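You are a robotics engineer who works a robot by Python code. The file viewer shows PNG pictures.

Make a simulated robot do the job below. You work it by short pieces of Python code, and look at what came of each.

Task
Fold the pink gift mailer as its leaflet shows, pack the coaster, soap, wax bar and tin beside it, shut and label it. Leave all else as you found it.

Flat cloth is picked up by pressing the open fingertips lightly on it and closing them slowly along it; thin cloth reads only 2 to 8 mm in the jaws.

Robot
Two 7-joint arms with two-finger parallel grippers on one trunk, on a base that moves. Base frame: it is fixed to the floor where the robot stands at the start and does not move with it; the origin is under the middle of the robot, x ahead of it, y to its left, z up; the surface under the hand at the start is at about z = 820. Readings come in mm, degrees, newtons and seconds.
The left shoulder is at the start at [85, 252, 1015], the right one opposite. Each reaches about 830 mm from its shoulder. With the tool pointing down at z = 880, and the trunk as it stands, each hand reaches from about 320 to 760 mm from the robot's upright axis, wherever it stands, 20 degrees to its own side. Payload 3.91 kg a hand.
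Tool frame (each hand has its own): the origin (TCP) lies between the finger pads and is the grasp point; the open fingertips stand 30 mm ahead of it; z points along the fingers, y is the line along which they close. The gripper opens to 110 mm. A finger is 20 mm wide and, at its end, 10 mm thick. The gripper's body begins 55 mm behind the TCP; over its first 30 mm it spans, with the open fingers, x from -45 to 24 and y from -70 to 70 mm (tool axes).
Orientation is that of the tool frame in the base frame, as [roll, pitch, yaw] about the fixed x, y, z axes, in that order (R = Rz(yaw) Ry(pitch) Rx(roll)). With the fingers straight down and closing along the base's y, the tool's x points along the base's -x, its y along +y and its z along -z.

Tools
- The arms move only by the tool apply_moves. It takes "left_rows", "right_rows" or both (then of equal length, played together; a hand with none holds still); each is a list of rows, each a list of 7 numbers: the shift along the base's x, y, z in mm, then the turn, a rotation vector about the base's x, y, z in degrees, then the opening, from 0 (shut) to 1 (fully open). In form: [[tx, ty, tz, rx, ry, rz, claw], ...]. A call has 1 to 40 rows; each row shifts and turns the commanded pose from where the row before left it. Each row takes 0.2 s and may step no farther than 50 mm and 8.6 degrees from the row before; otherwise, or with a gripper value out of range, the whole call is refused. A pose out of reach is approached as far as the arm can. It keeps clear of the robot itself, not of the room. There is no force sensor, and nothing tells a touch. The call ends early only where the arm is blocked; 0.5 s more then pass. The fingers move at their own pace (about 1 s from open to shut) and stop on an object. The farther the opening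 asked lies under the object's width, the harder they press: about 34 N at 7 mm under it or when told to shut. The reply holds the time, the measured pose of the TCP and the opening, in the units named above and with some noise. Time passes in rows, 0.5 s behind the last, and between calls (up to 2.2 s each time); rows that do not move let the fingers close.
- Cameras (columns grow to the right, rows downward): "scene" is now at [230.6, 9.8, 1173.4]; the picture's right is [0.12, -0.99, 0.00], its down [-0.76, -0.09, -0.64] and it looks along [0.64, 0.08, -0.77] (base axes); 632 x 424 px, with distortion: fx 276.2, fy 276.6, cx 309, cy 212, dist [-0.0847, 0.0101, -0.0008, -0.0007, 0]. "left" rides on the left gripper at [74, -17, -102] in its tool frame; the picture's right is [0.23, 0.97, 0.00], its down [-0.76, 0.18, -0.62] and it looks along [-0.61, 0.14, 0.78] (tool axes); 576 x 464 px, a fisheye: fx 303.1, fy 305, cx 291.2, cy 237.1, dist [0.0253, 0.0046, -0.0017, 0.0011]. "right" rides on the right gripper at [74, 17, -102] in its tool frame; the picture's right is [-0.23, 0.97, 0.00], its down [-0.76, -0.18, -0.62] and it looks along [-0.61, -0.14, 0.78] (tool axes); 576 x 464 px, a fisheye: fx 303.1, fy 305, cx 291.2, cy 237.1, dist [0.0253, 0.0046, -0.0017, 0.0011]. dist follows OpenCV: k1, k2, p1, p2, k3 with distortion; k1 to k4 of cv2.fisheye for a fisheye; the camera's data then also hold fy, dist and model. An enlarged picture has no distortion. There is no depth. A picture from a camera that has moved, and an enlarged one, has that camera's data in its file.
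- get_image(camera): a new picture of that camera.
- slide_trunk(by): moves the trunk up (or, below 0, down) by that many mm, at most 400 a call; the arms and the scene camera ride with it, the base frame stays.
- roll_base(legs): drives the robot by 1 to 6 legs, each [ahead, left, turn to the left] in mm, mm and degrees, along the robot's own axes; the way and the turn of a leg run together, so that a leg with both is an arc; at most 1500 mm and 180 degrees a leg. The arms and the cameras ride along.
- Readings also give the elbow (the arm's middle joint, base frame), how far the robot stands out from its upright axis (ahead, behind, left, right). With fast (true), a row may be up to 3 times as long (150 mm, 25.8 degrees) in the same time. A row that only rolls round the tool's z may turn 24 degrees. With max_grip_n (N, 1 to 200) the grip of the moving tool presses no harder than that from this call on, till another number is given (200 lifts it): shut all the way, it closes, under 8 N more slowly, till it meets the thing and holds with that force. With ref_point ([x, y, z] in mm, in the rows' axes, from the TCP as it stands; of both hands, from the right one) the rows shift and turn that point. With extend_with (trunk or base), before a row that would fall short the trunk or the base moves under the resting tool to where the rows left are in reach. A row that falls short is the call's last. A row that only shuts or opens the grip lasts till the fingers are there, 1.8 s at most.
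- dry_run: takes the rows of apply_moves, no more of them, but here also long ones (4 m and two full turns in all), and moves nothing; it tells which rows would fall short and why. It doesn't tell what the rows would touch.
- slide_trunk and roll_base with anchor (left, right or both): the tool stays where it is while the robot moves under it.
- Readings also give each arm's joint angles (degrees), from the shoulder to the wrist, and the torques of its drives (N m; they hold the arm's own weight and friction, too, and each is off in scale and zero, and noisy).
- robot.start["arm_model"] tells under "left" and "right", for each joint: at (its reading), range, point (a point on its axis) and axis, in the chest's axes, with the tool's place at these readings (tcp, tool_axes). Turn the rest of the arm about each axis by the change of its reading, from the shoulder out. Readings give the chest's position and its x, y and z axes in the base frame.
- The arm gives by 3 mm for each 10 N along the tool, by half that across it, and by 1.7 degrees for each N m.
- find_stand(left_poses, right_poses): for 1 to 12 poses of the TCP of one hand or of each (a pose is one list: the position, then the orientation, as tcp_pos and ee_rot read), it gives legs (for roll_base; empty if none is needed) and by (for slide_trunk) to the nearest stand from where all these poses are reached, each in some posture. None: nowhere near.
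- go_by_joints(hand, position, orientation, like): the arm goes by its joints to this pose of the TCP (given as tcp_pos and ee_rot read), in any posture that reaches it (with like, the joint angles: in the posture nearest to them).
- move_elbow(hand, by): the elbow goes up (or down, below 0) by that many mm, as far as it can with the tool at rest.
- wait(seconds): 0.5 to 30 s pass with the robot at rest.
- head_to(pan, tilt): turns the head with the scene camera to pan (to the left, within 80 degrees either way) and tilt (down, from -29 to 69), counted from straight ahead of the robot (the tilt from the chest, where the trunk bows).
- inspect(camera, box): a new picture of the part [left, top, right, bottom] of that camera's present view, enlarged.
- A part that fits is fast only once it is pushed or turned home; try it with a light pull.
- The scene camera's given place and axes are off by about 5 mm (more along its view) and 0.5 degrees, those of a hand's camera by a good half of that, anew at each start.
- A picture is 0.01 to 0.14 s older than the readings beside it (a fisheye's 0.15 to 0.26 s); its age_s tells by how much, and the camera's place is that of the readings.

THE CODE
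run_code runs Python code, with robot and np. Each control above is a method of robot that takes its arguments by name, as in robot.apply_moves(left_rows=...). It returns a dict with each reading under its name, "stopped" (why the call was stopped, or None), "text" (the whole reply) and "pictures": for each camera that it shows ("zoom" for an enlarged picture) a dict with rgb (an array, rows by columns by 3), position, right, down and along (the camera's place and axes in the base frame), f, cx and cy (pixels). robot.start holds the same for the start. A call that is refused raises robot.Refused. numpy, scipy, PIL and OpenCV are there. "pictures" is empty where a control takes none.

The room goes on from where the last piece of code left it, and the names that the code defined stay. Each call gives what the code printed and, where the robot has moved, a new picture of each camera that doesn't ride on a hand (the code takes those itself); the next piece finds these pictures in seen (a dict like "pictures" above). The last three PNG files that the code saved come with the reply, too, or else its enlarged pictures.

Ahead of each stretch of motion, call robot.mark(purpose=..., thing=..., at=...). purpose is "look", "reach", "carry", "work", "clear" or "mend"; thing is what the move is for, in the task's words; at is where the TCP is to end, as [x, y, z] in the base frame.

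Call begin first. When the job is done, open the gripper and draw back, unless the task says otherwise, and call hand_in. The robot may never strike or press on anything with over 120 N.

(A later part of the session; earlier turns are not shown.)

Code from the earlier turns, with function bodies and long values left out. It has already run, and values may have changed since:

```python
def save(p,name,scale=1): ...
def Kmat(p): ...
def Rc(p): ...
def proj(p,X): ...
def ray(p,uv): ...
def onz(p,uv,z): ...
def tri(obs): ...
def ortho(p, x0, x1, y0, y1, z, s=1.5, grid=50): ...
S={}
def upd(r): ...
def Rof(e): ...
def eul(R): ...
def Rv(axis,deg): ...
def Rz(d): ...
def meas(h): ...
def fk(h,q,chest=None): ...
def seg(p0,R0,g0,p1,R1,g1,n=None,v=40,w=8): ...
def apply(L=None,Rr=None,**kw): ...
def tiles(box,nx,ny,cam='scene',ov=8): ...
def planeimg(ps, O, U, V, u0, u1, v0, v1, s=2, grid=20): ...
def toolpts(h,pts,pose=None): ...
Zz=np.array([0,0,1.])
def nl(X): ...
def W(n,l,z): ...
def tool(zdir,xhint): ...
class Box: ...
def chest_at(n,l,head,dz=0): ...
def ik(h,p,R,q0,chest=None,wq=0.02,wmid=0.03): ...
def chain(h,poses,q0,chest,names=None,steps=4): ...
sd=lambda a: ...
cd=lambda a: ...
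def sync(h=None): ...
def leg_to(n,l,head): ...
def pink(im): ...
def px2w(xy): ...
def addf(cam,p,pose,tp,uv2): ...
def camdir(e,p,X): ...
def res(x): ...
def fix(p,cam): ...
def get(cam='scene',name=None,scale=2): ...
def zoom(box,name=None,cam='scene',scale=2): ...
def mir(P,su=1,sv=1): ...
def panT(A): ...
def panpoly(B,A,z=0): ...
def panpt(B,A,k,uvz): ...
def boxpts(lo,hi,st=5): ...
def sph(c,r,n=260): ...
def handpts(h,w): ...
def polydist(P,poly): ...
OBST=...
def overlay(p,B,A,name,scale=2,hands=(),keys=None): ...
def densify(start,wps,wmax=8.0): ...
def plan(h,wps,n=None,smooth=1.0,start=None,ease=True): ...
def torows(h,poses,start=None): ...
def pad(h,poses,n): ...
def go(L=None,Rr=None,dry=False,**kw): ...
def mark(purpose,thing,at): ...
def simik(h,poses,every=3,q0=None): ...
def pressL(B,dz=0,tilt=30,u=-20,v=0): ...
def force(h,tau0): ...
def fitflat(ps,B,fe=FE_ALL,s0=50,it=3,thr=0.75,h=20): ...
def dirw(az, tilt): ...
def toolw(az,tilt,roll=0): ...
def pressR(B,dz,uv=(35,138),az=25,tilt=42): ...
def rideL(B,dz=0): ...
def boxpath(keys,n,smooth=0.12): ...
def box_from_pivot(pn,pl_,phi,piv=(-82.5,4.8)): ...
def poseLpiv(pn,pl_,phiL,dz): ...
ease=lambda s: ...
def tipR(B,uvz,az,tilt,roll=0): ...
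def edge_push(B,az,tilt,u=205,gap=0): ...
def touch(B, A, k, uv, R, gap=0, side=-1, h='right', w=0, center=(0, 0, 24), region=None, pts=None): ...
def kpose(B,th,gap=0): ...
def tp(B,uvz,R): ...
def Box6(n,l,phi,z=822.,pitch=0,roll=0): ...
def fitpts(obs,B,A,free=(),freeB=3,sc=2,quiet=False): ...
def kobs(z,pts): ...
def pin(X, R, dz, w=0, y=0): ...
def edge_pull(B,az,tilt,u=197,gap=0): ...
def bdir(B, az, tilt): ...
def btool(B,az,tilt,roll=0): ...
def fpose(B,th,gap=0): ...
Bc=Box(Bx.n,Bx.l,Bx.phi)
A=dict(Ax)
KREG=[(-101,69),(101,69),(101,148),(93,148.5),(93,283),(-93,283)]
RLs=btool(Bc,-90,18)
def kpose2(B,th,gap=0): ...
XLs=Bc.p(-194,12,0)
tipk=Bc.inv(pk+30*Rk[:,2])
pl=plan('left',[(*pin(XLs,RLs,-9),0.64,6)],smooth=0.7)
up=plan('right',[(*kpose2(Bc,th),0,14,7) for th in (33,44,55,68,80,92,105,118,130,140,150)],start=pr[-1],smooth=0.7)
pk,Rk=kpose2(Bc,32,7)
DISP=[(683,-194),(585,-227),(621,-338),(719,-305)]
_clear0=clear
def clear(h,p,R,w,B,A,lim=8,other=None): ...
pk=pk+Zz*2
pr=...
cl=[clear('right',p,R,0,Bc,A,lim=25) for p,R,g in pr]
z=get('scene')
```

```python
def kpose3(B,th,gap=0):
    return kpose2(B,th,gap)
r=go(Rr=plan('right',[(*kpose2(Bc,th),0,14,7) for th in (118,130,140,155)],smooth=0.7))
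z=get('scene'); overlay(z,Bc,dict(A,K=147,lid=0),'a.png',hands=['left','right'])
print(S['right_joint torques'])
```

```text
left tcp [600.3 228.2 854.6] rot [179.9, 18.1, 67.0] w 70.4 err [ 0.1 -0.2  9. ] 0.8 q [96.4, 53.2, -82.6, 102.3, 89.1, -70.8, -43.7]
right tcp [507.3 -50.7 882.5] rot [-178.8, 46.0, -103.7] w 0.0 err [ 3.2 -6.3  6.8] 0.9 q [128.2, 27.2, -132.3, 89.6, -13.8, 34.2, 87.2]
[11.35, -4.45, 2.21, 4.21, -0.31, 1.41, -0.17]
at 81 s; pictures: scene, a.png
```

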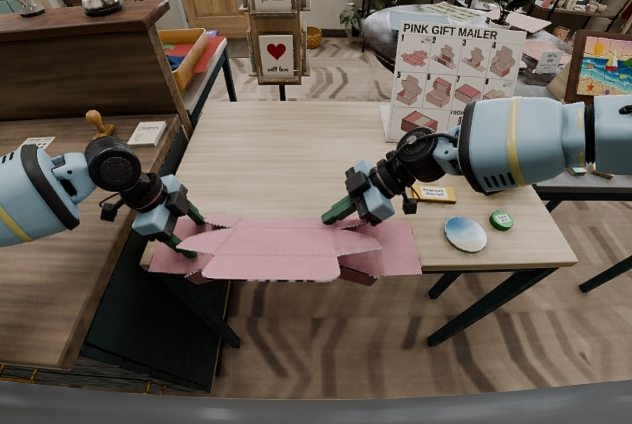

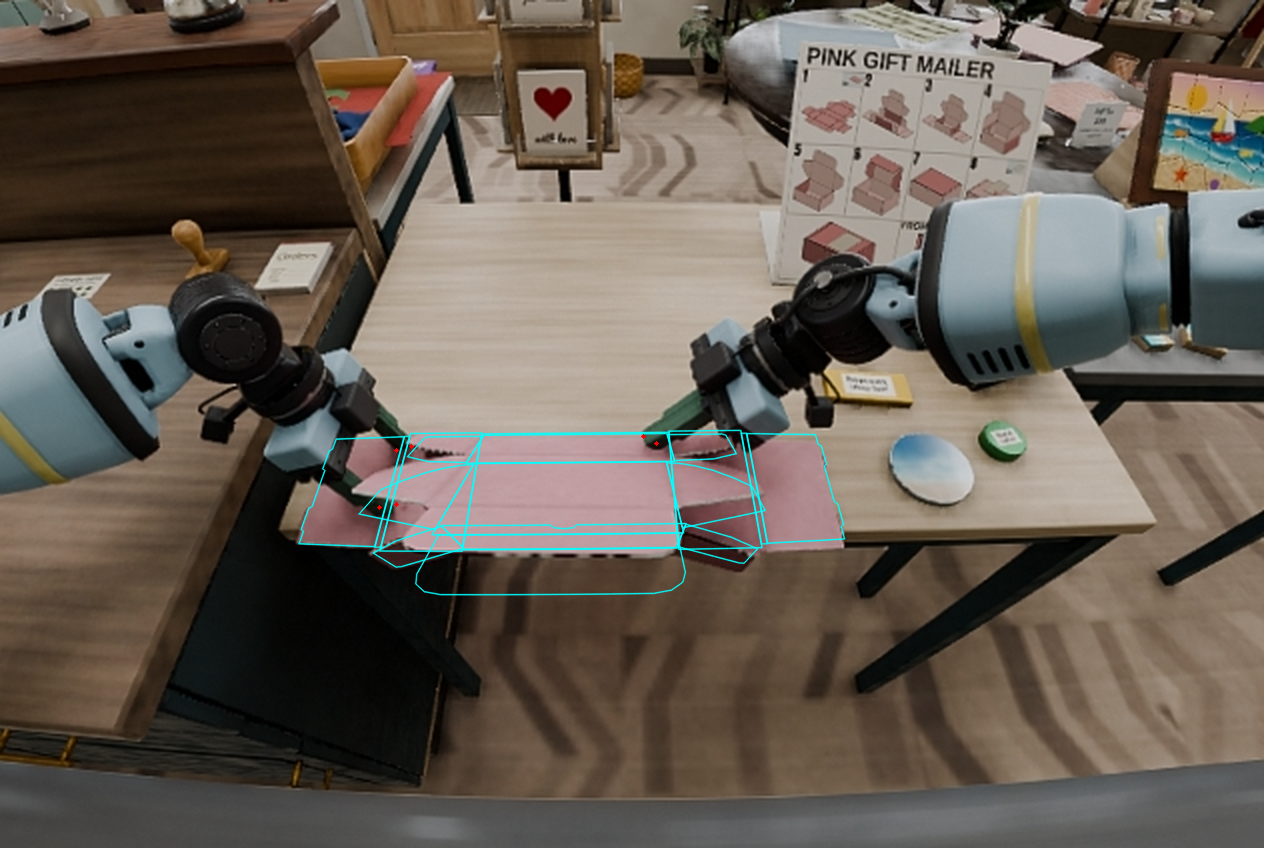

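```python
z=zoom([160,190,440,310]); overlay(z,Bc,dict(A,K=137,lid=0),'a.png',hands=['left','right'])
overlay(get('right'),Bc,dict(A,K=137,lid=0),'b.png',hands=['right'])
```

```text
at 83 s; pictures: a.png, b.png
```

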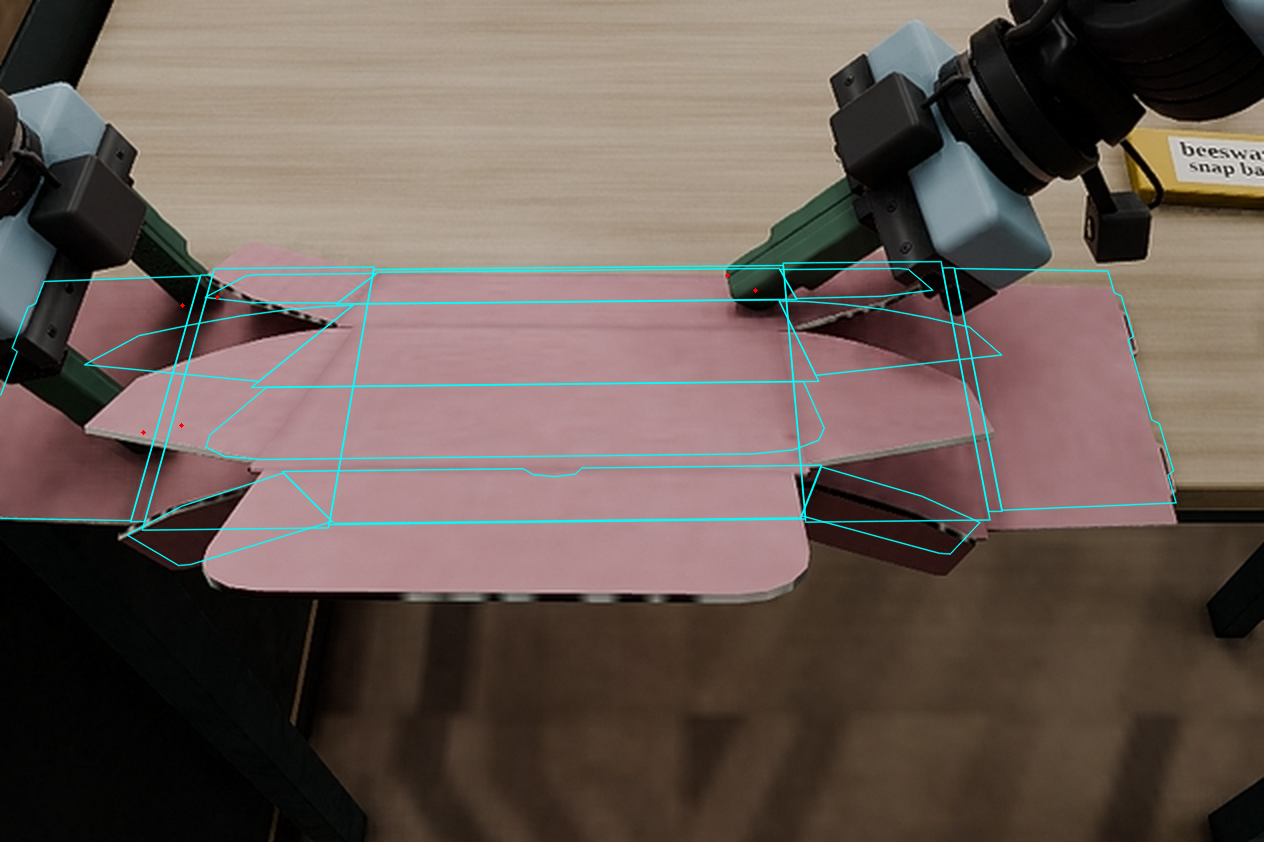

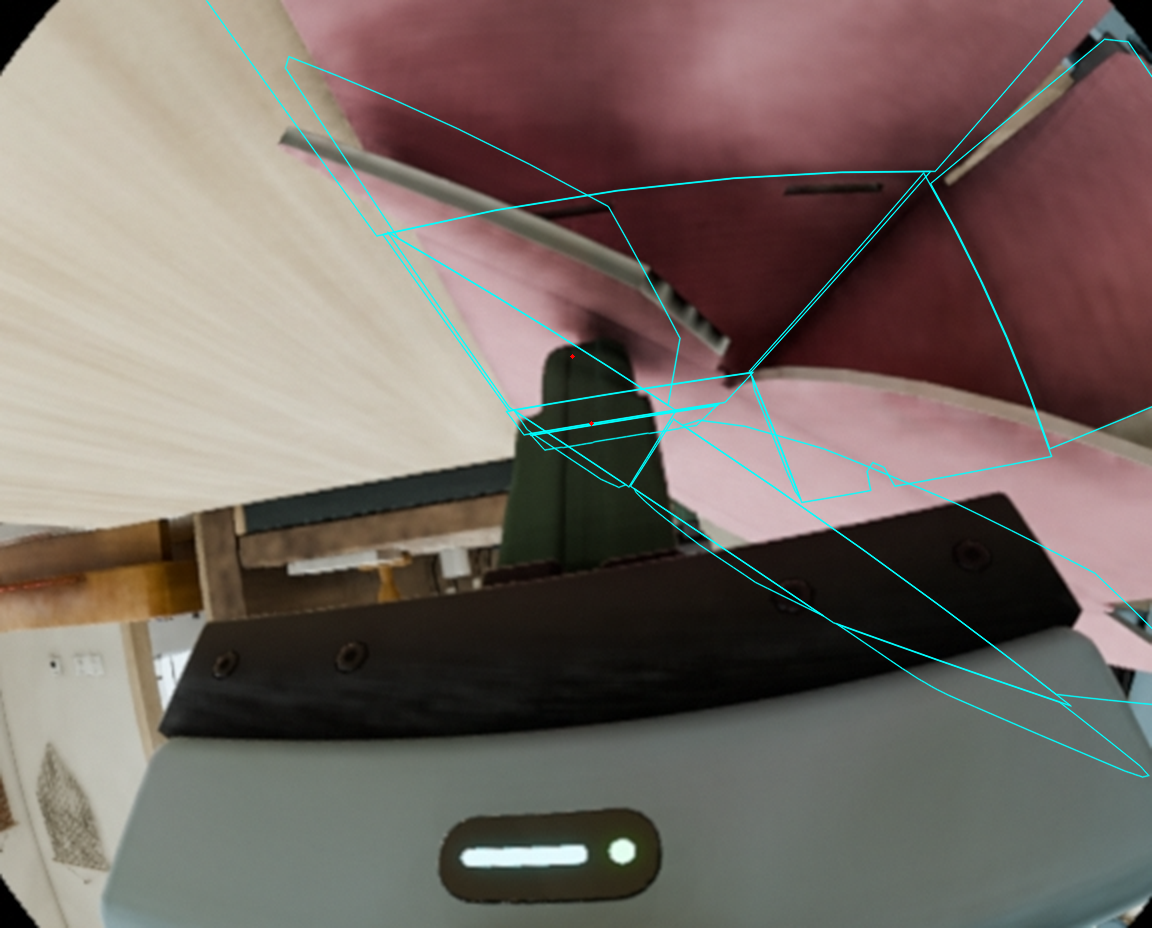

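```python
Bx,Ax=fitpts(kobs(z,[('base',(266,-63.5),(1177,524)),('base',(266,63.5),(1113,287)),('base',(183,-70.5),(987,538)),('lid',(93,283,-1.8),(808,467)),('lid',(-93,283,-1.8),(250,466)),('lid',(162.5,251,-1.8),(993,432)),('lid',(-162.5,251,-1.8),(85,428)),('K',(93,149.5,-1.8),(780,330)),('K',(-93,149.5,-1.8),(352,327))]),Bc,dict(A,K=144,lid=0),free=['K','lid'],freeB=3)
Bc=Box(Bx.n,Bx.l,Bx.phi)
r=upd(robot.wait(seconds=6))
mark("clear","pink gift mailer, back wall",kpose2(Bc,68)[0])
def kback(B,th,gap):
    I=lambda v:float(np.interp(th,[60,105,130,150],v))
    return touch(B,{'K':th},'K',(I([96,88,82,78]),69+I([56,60,59,57])),btool(B,I([118,115,108,98]),I([66,61,52,46]),0),gap,region=KREG)
pr=plan('right',[(*kback(Bc,th,0),0,13,7) for th in (140,125,105,85,62)],smooth=0.7)
print(clear('right',*pr[-1][:2],0,Bc,dict(A,K=75,lid=0,eKR=-17),lim=10))
t=go(Rr=pr,dry=True)
```

```text
Box(450.2,249.9,0.61,822.0) pitch 0.0 roll 0.0 {'K': 144.2, 'lid': 0.2, 'F': 78.8, 'eFL': -17.0, 'eFR': -16.2} res [0.2 0.2 0.4 1.4 0.8 0.9 1.3 1.  0.3]
{'cam:table': -5.5}
10 rows: right hand would fall short: row 10 (row 10: the arm is stretched; short by 5.0 mm and 0.0 degrees; the last pose is in reach with the trunk moved by -150.0 mm; with extend_with the robot looks for a place from which the rows are in reach)
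at 89 s; pictures: scene
```

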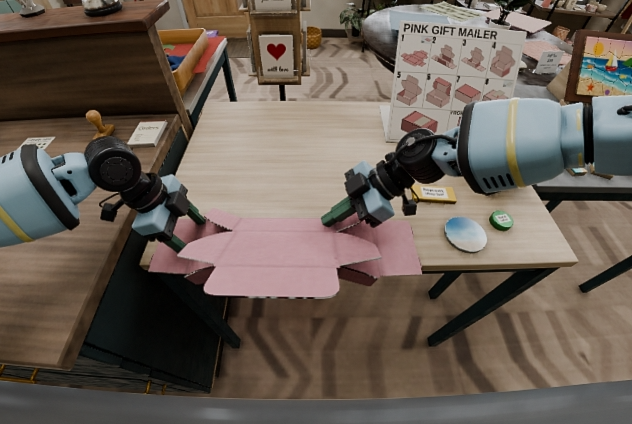

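```python
def kback(B,th,gap):
    I=lambda v:float(np.interp(th,[70,105,130,150],v))
    return touch(B,{'K':th},'K',(I([96,88,82,78]),69+I([54,58,59,57])),btool(B,I([108,112,108,98]),I([56,56,52,46]),0),gap,region=KREG)
pe=tp(Bc,(138,130,42),btool(Bc,92,50))
pr=plan('right',[(*kback(Bc,th,0),0,12,7) for th in (140,125,105,85,70)]+[(*pe,0,15)],smooth=0.7)
print([clear('right',*w[:2],0,Bc,dict(A,K=75,lid=0,eKR=-17),lim=8) for w in pr[-5:]])
t=go(Rr=pr,dry=True)
if 'every row' in t:
    r=go(Rr=pr)
    z=zoom([160,70,440,310]); overlay(z,Bc,dict(A,K=75,lid=-1,eKR=-17,eKL=-17),'a.png',hands=['left','right'])
    zr=get('right'); overlay(zr,Bc,dict(A,K=75,lid=-1,eKR=-17,eKL=-17),'b.png',hands=['right'])
```

```text
[{'f+:K': 5.0, 'f+:eKR': 0.0, 'body:dR': 0.0}, {'f+:eKR': 2.5, 'body:dR': 1.0}, {'f+:eKR': 6.5, 'body:dR': 2.8}, {}, {}]
12 rows: every row is in reach
left tcp [600.3 228.2 854.6] rot [179.9, 18.0, 67.1] w 70.5 err [ 0.1 -0.2  9. ] 0.6 q [96.4, 53.2, -82.6, 102.4, 89.0, -70.8, -43.5]
right tcp [ 567.9 -143.   883.5] rot [179.6, 49.9, -111.5] w 0.0 err [-0.   0.7  0.2] 0.4 q [119.6, 27.9, -125.7, 65.1, -10.9, 50.3, 83.3]
at 92 s; pictures: scene, a.png, b.png
```

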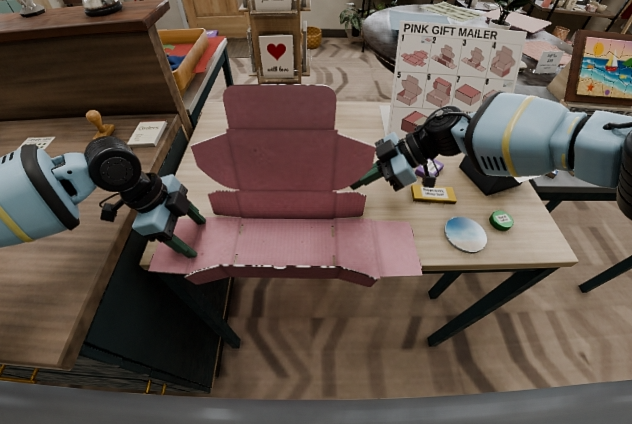

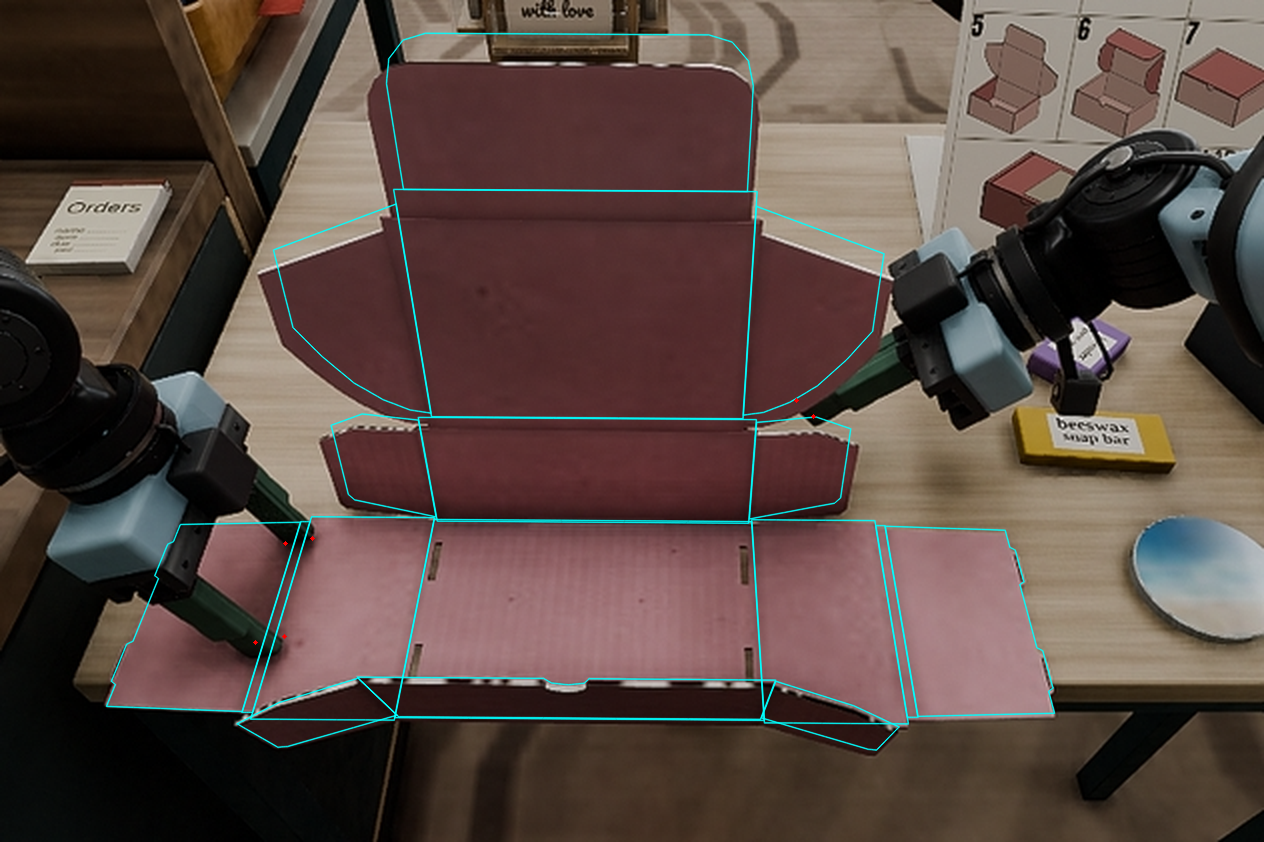

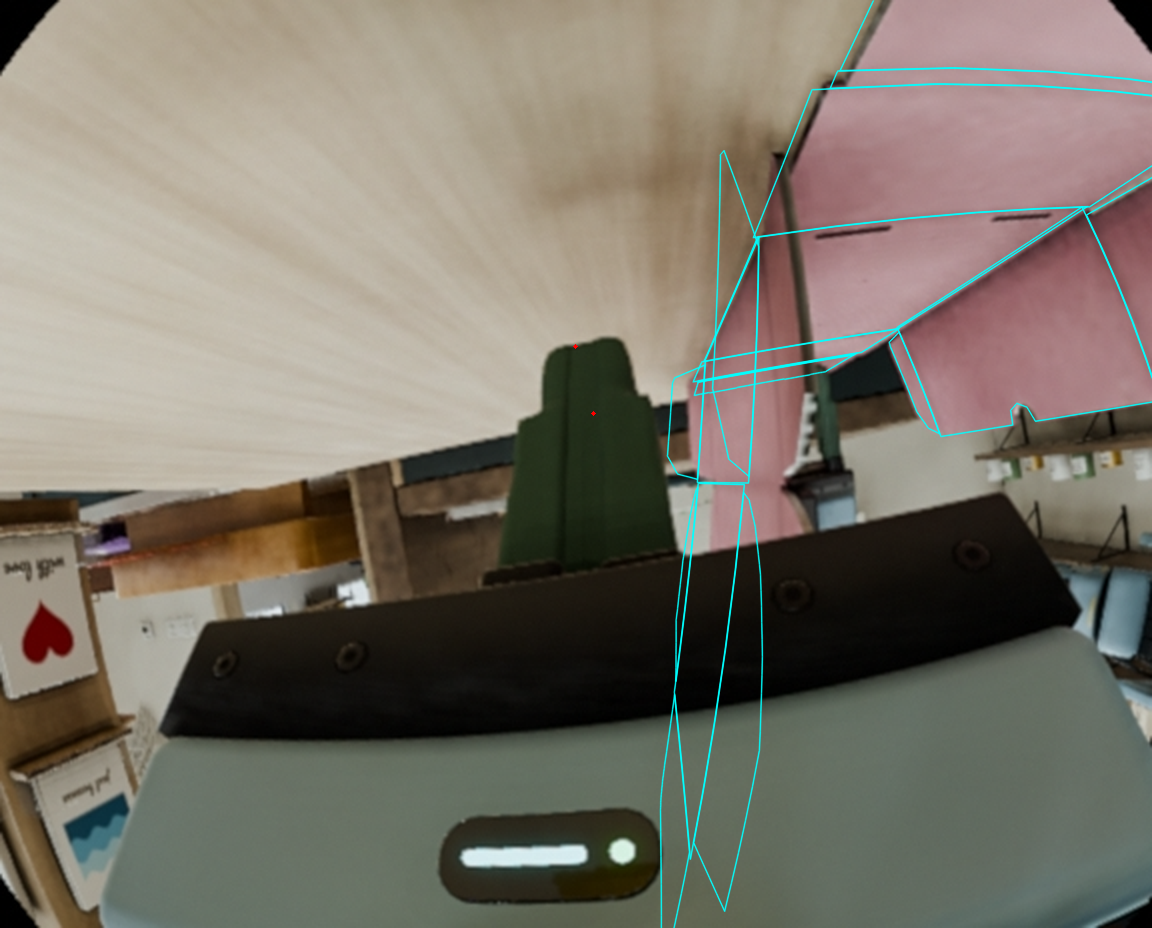

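```python
Bx,A=fitpts(kobs(z,[('base',(266,-63.5),(1054,716)),('base',(-266,-63.5),(107,705)),('base',(102,70),(750,521)),('base',(-102,70),(436,518)),('lid',(93,283),(755,222)),('lid',(-93,283),(381,217)),('lid',(162.5,251),(890,281)),('lid',(-162.5,251),(259,275)),('K',(93,149.5),(745,429)),('K',(-93,149.5),(428,426)),('eKR',(165,130),(858,446)),('eKR',(165,76),(848,510)),('eKL',(-165,130),(320,441)),('eKL',(-165,76),(337,505)),('F',(-11,-148),(545,680)),('F',(101,-148),(773,682)),('F',(-101,-148),(357,679)),('eFR',(165,-76),(880,752)),('eFL',(-165,-76),(277,748))])+kobs(zr,[('eKR',(165,76),(789,165)),('eKR',(165,130),(814,392)),('K',(101,148),(790,480))]),Bc,dict(A,K=83,lid=0,eKR=-10,eKL=-10),free=['K','lid','F','eKR','eKL','eFR','eFL'],freeB=3)
Bc=Box(Bx.n,Bx.l,Bx.phi)
```

```text
Box(449.2,249.8,0.81,822.0) pitch 0.0 roll 0.0 {'K': 82.5, 'lid': 0.6, 'F': 78.6, 'eFL': -17.3, 'eFR': -15.7, 'eKR': -6.4, 'eKL': -7.0} res [0.4 0.7 0.4 0.3 3.6 0.8 2.1 1.2 0.3 0.2 1.4 0.4 1.  1.7 1.1 1.  0.5 1.9
 0.  2.4 0.6 1.5]
at 92 s; pictures: none, as the robot has not moved
```

```python
def earK(B,A,al,gap=0,sd_=1,h='right'):
    I=lambda v:float(np.interp(al,[-10,30,70,110,150],v)); nm='eKR' if sd_>0 else 'eKL'
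    return touch(B,dict(A,**{nm:al}),nm,(sd_*(101+I([40,46,47,46,45])),69+I([42,42,42,42,42])),btool(B,sd_*I([100,100,85,62,42]),I([50,50,46,40,36]),0),gap,h=h)
def earF(B,A,al,gap=0,sd_=1,h='right'):
    I=lambda v:float(np.interp(al,[-20,30,70,110,150],v)); nm='eFR' if sd_>0 else 'eFL'
    return touch(B,dict(A,**{nm:al}),nm,(sd_*(101+I([42,46,47,46,45])),-69-I([44,44,44,44,44])),btool(B,sd_*I([50,60,75,85,90]),I([28,28,24,14,6]),0),gap,h=h)
nf=lambda c:{k:v for k,v in c.items()}
for al in(-7,15,40,65,90,115,135,150):
    p,R=earK(Bc,A,al); print('K',al,Bc.inv(p+30*R[:,2]).round(0),nf(clear('right',p,R,0,Bc,dict(A,eKR=al),lim=10)))
for al in(-16,15,40,65,90,115,135,150):
    p,R=earF(Bc,A,al); print('F',al,Bc.inv(p+30*R[:,2]).round(0),nf(clear('right',p,R,0,Bc,dict(A,eKR=75,eFR=al),lim=10)))
```

```text
K -7 [135.  96.  34.] {'f+:eKR': 0.2}
K 15 [143.  77.  36.] {'f+:eKR': 0.0, 'f-:eKR': 9.0}
K 40 [142.  57.  39.] {'f+:eKR': 0.0, 'f-:eKR': 6.9}
K 65 [131.  39.  41.] {'f+:eKR': 0.0, 'f-:eKR': 4.7}
K 90 [112.  30.  42.] {'f+:eKR': 0.0, 'f-:eKR': 2.8}
K 115 [90. 30. 42.] {'f+:eKR': 0.0, 'f-:eKR': 1.0}
K 135 [75. 36. 41.] {'f+:eKR': 0.7, 'f-:eKR': 0.0}
K 150 [67. 43. 40.] {'f+:eKR': 2.0, 'f-:eKR': 0.0}
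F -16 [ 135. -104.   31.] {'f-:eFR': 0.0}
F 15 [146. -80.  36.] {'f+:eFR': 6.5, 'f-:eFR': 0.0}
F 40 [144. -59.  40.] {'f+:eFR': 3.9, 'f-:eFR': 0.0}
F 65 [131. -41.  44.] {'f+:eFR': 1.3, 'f-:eFR': 0.0}
F 90 [113. -32.  46.] {'f+:eFR': 0.0, 'f-:eFR': 1.7}
F 115 [ 94. -30.  46.] {'f+:eFR': 0.0, 'f-:eFR': 4.8}
F 135 [ 79. -35.  45.] {'f+:eFR': 0.0, 'f-:eFR': 7.2}
F 150 [ 69. -42.  43.] {'f+:eFR': 0.0, 'f-:eFR': 8.5}
at 92 s; pictures: none, as the robot has not moved
```

```python
pr=plan('right',[(*earK(Bc,A,al),0,14,7) for al in(-7,15,40,65,90,115,135,148)],smooth=0.7)
t=go(Rr=pr,dry=True)
mark("work","pink gift mailer: fold the back right ear in",pr[-1][0])
r=go(Rr=pr)
z=zoom([200,120,440,300]); overlay(z,Bc,dict(A,eKR=140),'a.png',hands=['left','right'])
zr=get('right'); overlay(zr,Bc,dict(A,eKR=140),'b.png',hands=['right'])
```

```text
15 rows: every row is in reach
left tcp [601.5 231.9 854.4] rot [179.9, 17.4, 67.7] w 70.4 err [1.3 3.5 8.8] 0.6 q [96.3, 53.3, -82.8, 102.2, 88.6, -70.9, -43.0]
right tcp [502.4 -29.5 886.2] rot [179.9, 36.3, -160.9] w 0.0 err [-2.7 -1.  -0.6] 0.3 q [140.6, 16.6, -140.0, 114.1, 39.6, -26.2, 91.5]
at 96 s; pictures: scene, a.png, b.png
```

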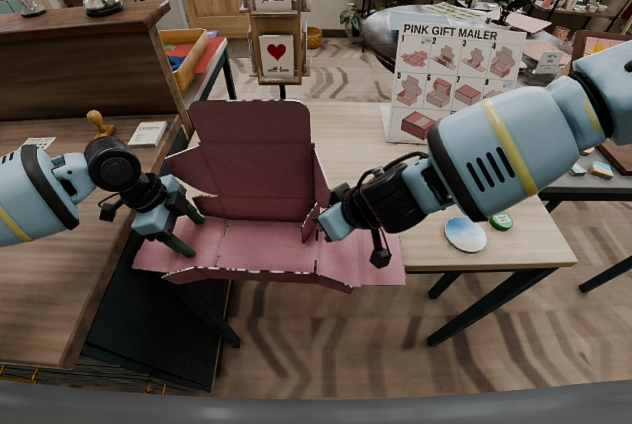

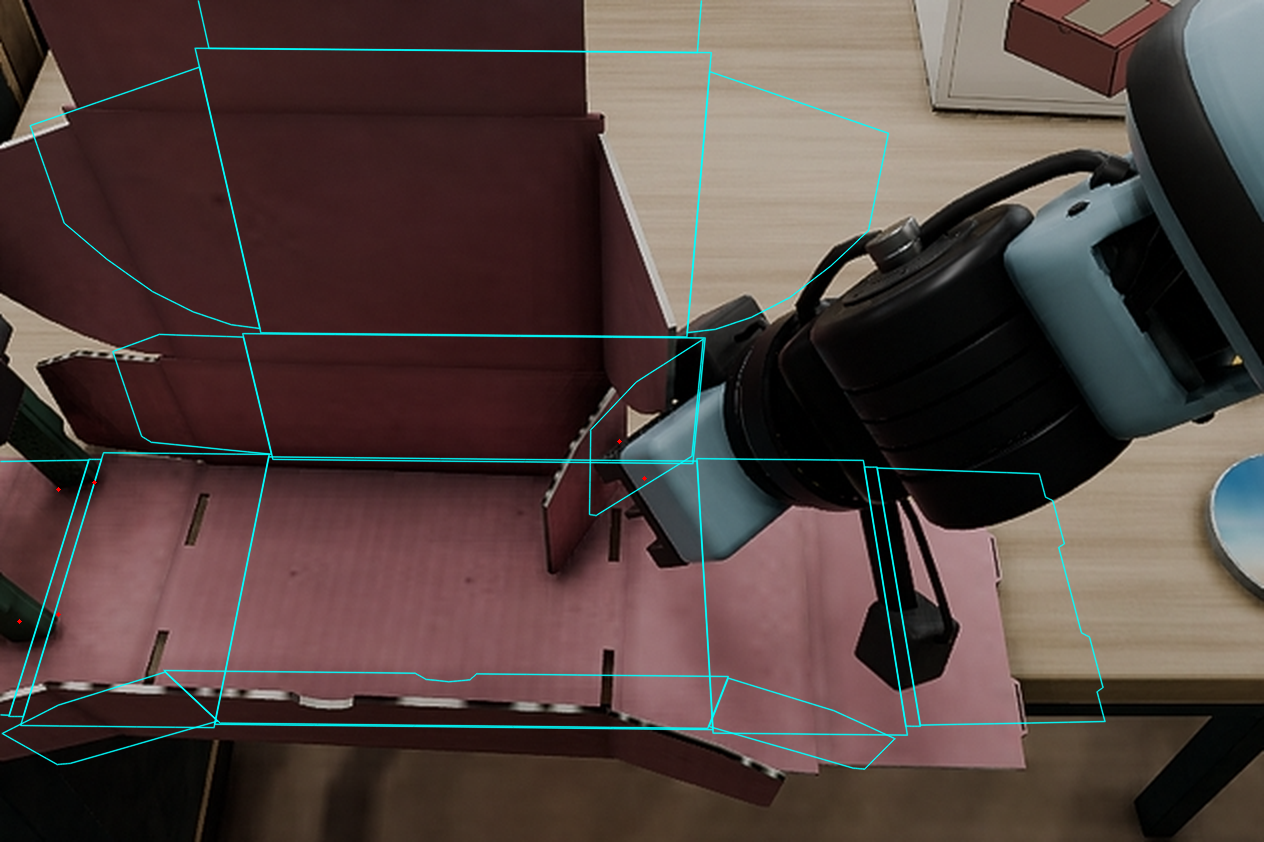

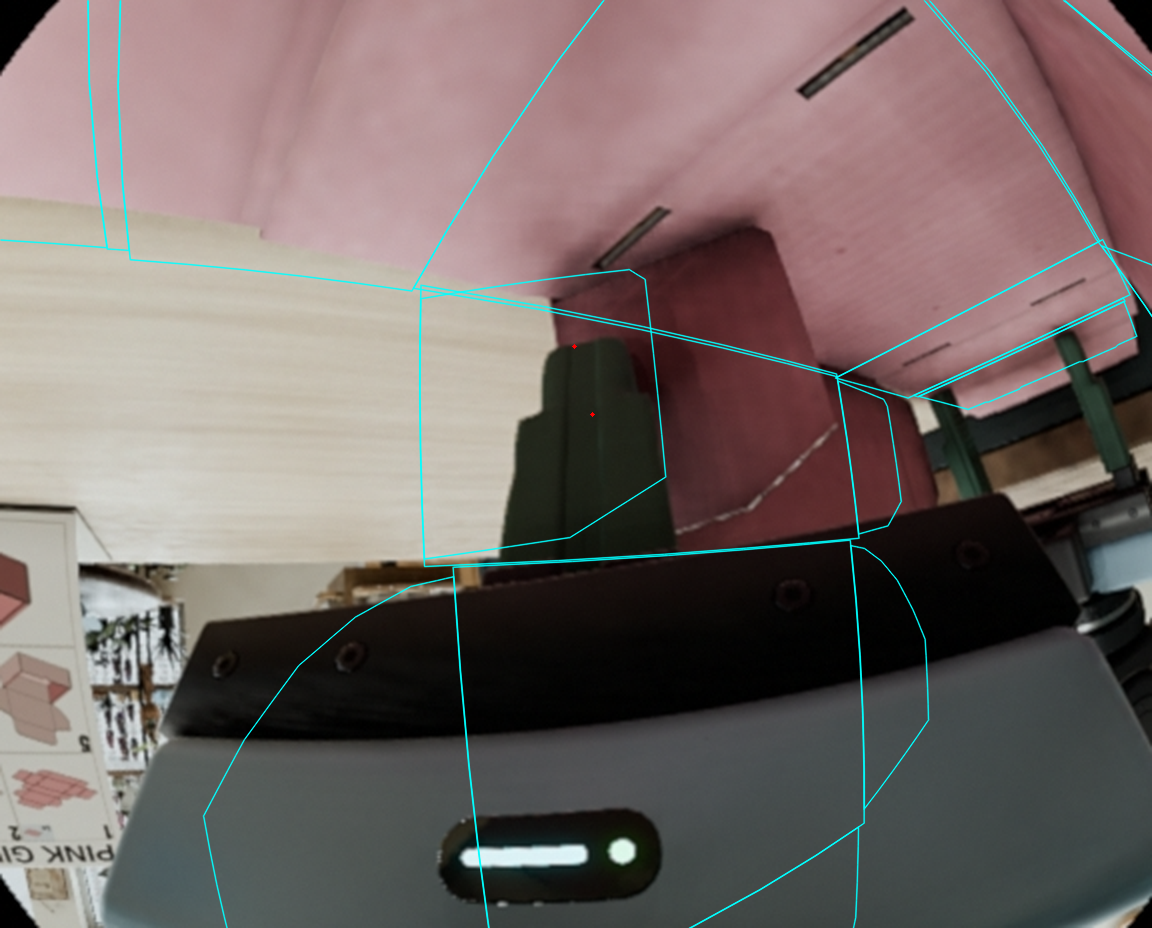

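```python
z2=zoom([125,90,410,300]); 
Bx,Ax=fitpts(kobs(z,[('base',(266,-63.5),(1025,767)),('base',(266,63.5),(993,519)),('base',(96.8,-22.5),(608,651)),('base',(96.8,22.5),(615,560)),('base',(-96.8,50.5),(205,494)),('base',(-96.8,-22.5),(164,631)),('lid',(93,283),(603,116)),('lid',(-93,283),(62,107)),('K',(-93,149.5),(160,357)),('eKR',(165,130),(546,505)),('eKR',(165,76),(551,568)),('dR',(162.5,251),(673,328)),('eKL',(-165,130),(37,366)),('F',(101,-148),(613,709)),('F',(-11,-148),(301,699)),('eFR',(165,-130),(784,777))])+kobs(zr,[('eKR',(165,130),(836,424)),('eKR',(165,76),(771,234)),('base',(96.8,50.5),(599,265)),('base',(96.8,-50.5),(908,14))]),Box(440,285,4),dict(A,K=92,eKR=115,dR=75),free=['K','lid','F','eKR','eKL','eFR','dR'],freeB=6)
overlay(z2,Bx,Ax,'a.png',hands=['left','right'])
print(clear('right',*meas('right'),0,Bx,Ax,lim=12)); print(clear('left',*meas('left'),70,Bx,Ax,lim=12)); print(S['right_elbow'],S['right_joint torques'])
zoom([290,140,370,250],'b.png'); overlay(get('left'),Bx,Ax,'c.png')
```

```text
Box(440.0,285.4,4.05,825.5) pitch 0.4 roll -1.7 {'K': 91.1, 'lid': 0.0, 'F': 77.8, 'eFL': -17.3, 'eFR': -14.3, 'eKR': 118.5, 'eKL': -7.4, 'dR': 68.2} res [1.5 8.3 0.8 1.3 0.5 0.7 0.7 0.6 5.4 0.6 1.7 0.1 1.3 1.7 3.9 0.3 1.  1.7
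 1.7 2.1]
{'f+:K': 6.3, 'f+:eKR': 0.0, 'f+:dR': 10.2, 'f-:K': 2.1, 'f-:eKR': 0.0, 'body:dR': 0.0, 'wrist:dR': 6.8}
{'f+:eKL': 11.2, 'f+:oL': 1.7, 'f+:table': 2.5, 'f-:oL': 2.0, 'f-:table': 2.4, 'body:dL': 7.5}
[263.3, -236.9, 1260.4] [16.72, -0.96, 7.11, -0.95, -0.45, 0.48, -0.3]
at 96 s; pictures: a.png, b.png, c.png
```

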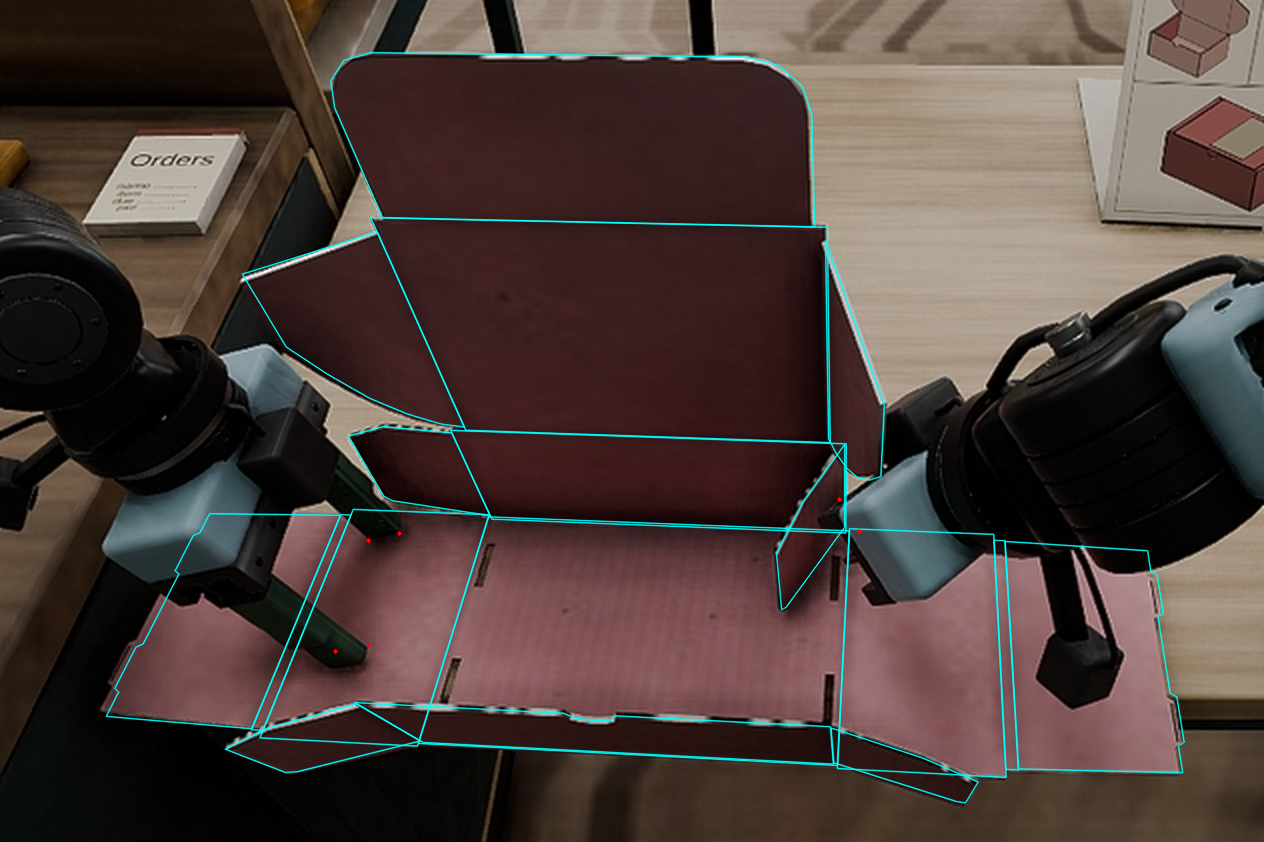

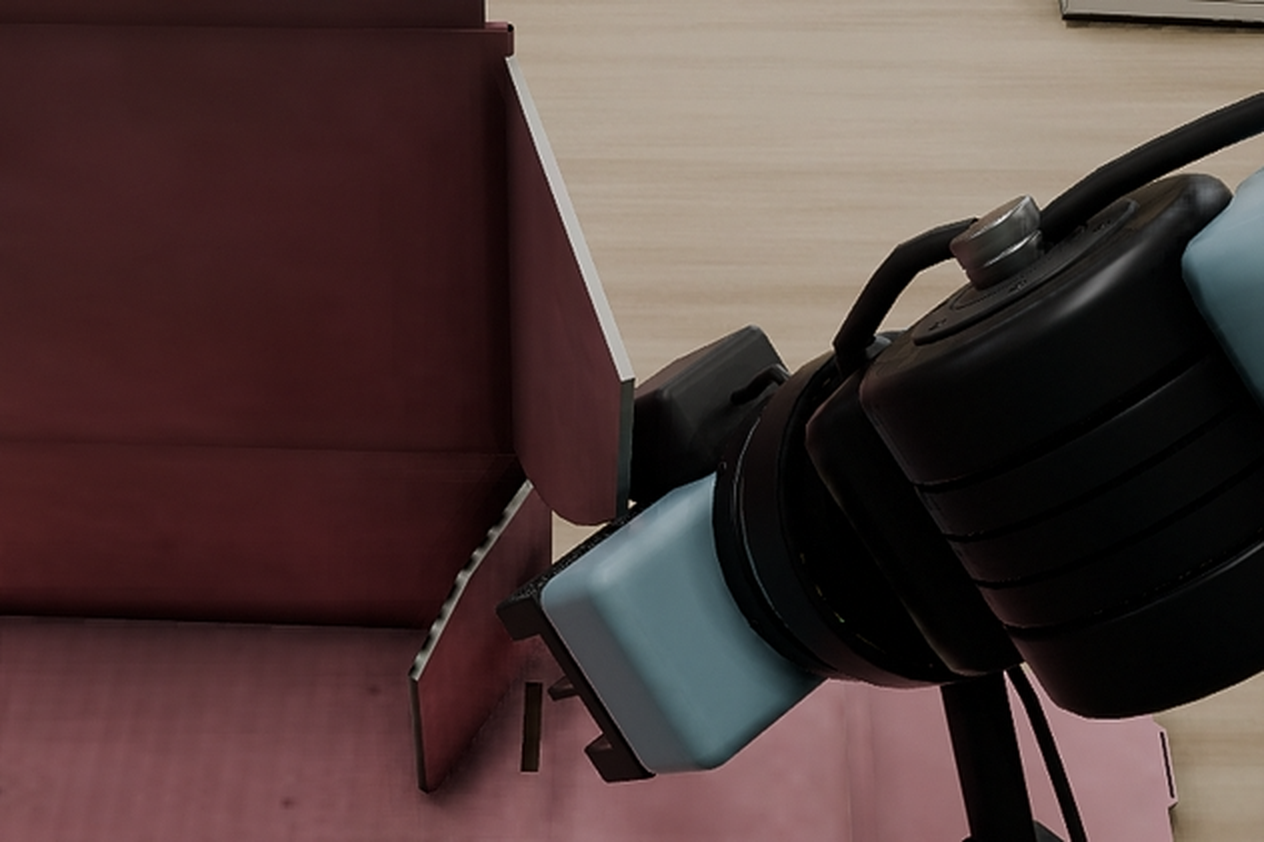

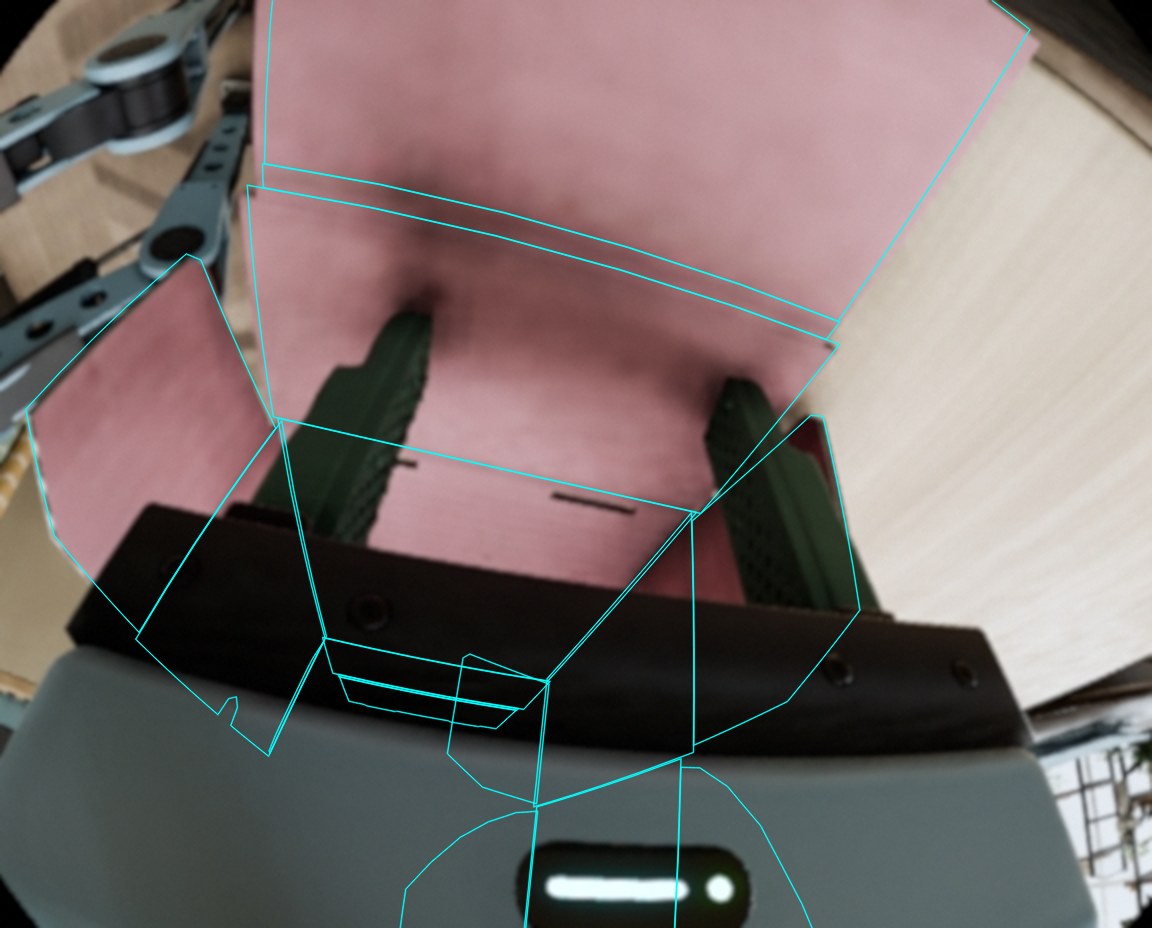

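```python
Bc=Box(440,285.4,4.05); A=dict(Ax); A['K']=88
print(Bc.inv(toolpts('right',[[0,0,30]])))
def earK2(B,A,al,gap=0,sd_=1,h='right'):
    I=lambda v:float(np.interp(al,[-10,30,70,110,150],v)); nm='eKR' if sd_>0 else 'eKL'
    return touch(B,dict(A,**{nm:al}),nm,(sd_*(101+I([54,53,52,50,48])),69+I([21,21,22,26,28])),btool(B,sd_*I([106,100,75,38,22]),I([54,52,45,33,29]),0),gap,h=h)
pr=plan('right',[(*earK2(Bc,A,108),0,12,6),(*earK2(Bc,A,125),0,12,6),(*earK2(Bc,A,145),0,10,6)],smooth=0.7)
for p,R,g in pr: print(Bc.inv(p+30*R[:,2]).round(0),{k:v for k,v in clear('right',p,R,0,Bc,dict(A,dR=40),lim=10).items()})
t=go(Rr=pr,dry=True); simik('right',pr,every=10)
```

```text
[[102.36933912  55.12773981  40.02218836]]
[100.  53.  39.] {'f+:eKR': 0.0, 'f-:K': 3.5, 'f-:eKR': 0.0, 'f-:dR': 4.7, 'body:dR': 0.0, 'wrist:dR': 1.1}
[100.  44.  34.] {'f+:eKR': 0.0, 'f-:eKR': 2.6, 'body:dR': 0.1, 'wrist:dR': 4.2}
[99. 35. 29.] {'f+:eKR': 3.5, 'f-:eKR': 6.8, 'body:dR': 1.9}
[99. 25. 24.] {'f+:eKR': 7.2, 'body:dR': 9.8}
[94. 21. 22.] {'f+:eKR': 4.3, 'f-:eKR': 8.4}
[85. 24. 22.] {'f+:eKR': 0.0, 'f-:eKR': 0.0, 'cam:eFR': 6.2}
[78. 27. 23.] {'f+:eKR': 0.0, 'f-:eKR': 0.0, 'body:dR': 7.3, 'cam:eFR': 6.8}
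[71. 32. 23.] {'f+:eKR': 0.0, 'f-:eKR': 0.0, 'body:dR': 3.9, 'cam:F': 8.1, 'cam:eFR': 7.4}
[68. 33. 23.] {'f+:eKR': 0.0, 'f-:eKR': 0.0, 'body:dR': 3.1, 'cam:F': 7.2, 'cam:eFR': 7.6}
9 rows: every row is in reach
0 [ 136.   21. -134.  114.   46.  -31.   81.] err 0.0 0.0 elbow [ 334. -136. 1234.] wrist [ 390.   96. 1039.]
8 [107.  20. -99. 110.  48. -73.  78.] err 0.0 0.0 elbow [ 346. -126. 1089.] wrist [ 367.  178. 1036.]
at 96 s; pictures: scene
```

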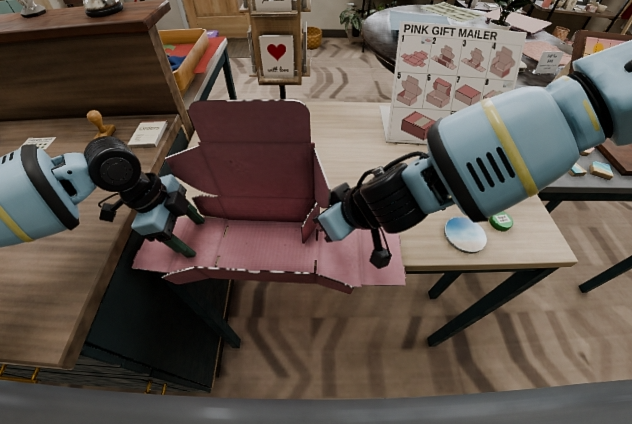

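```python
mark("mend","pink gift mailer: finish the back right ear",pr[-1][0])
r=go(Rr=pr)
z=zoom([125,90,410,300]); overlay(z,Bc,dict(A,eKR=138,K=82,dR=35),'a.png',hands=['left','right'])
zr=get('right'); overlay(zr,Bc,dict(A,eKR=138,K=82,dR=35),'b.png',hands=['right'])
```

```text
left tcp [600.8 230.1 854. ] rot [179.9, 17.7, 67.6] w 70.5 err [0.6 1.7 8.4] 0.3 q [96.8, 53.5, -82.5, 102.6, 88.9, -71.2, -42.9]
right tcp [499.2  16.3 870.4] rot [-179.9, 29.3, 177.2] w 0.0 err [-1.1 -0.9 -0.7] 0.2 q [130.8, 11.0, -124.7, 110.8, 57.0, -52.9, 95.8]
at 99 s; pictures: scene, a.png, b.png
```

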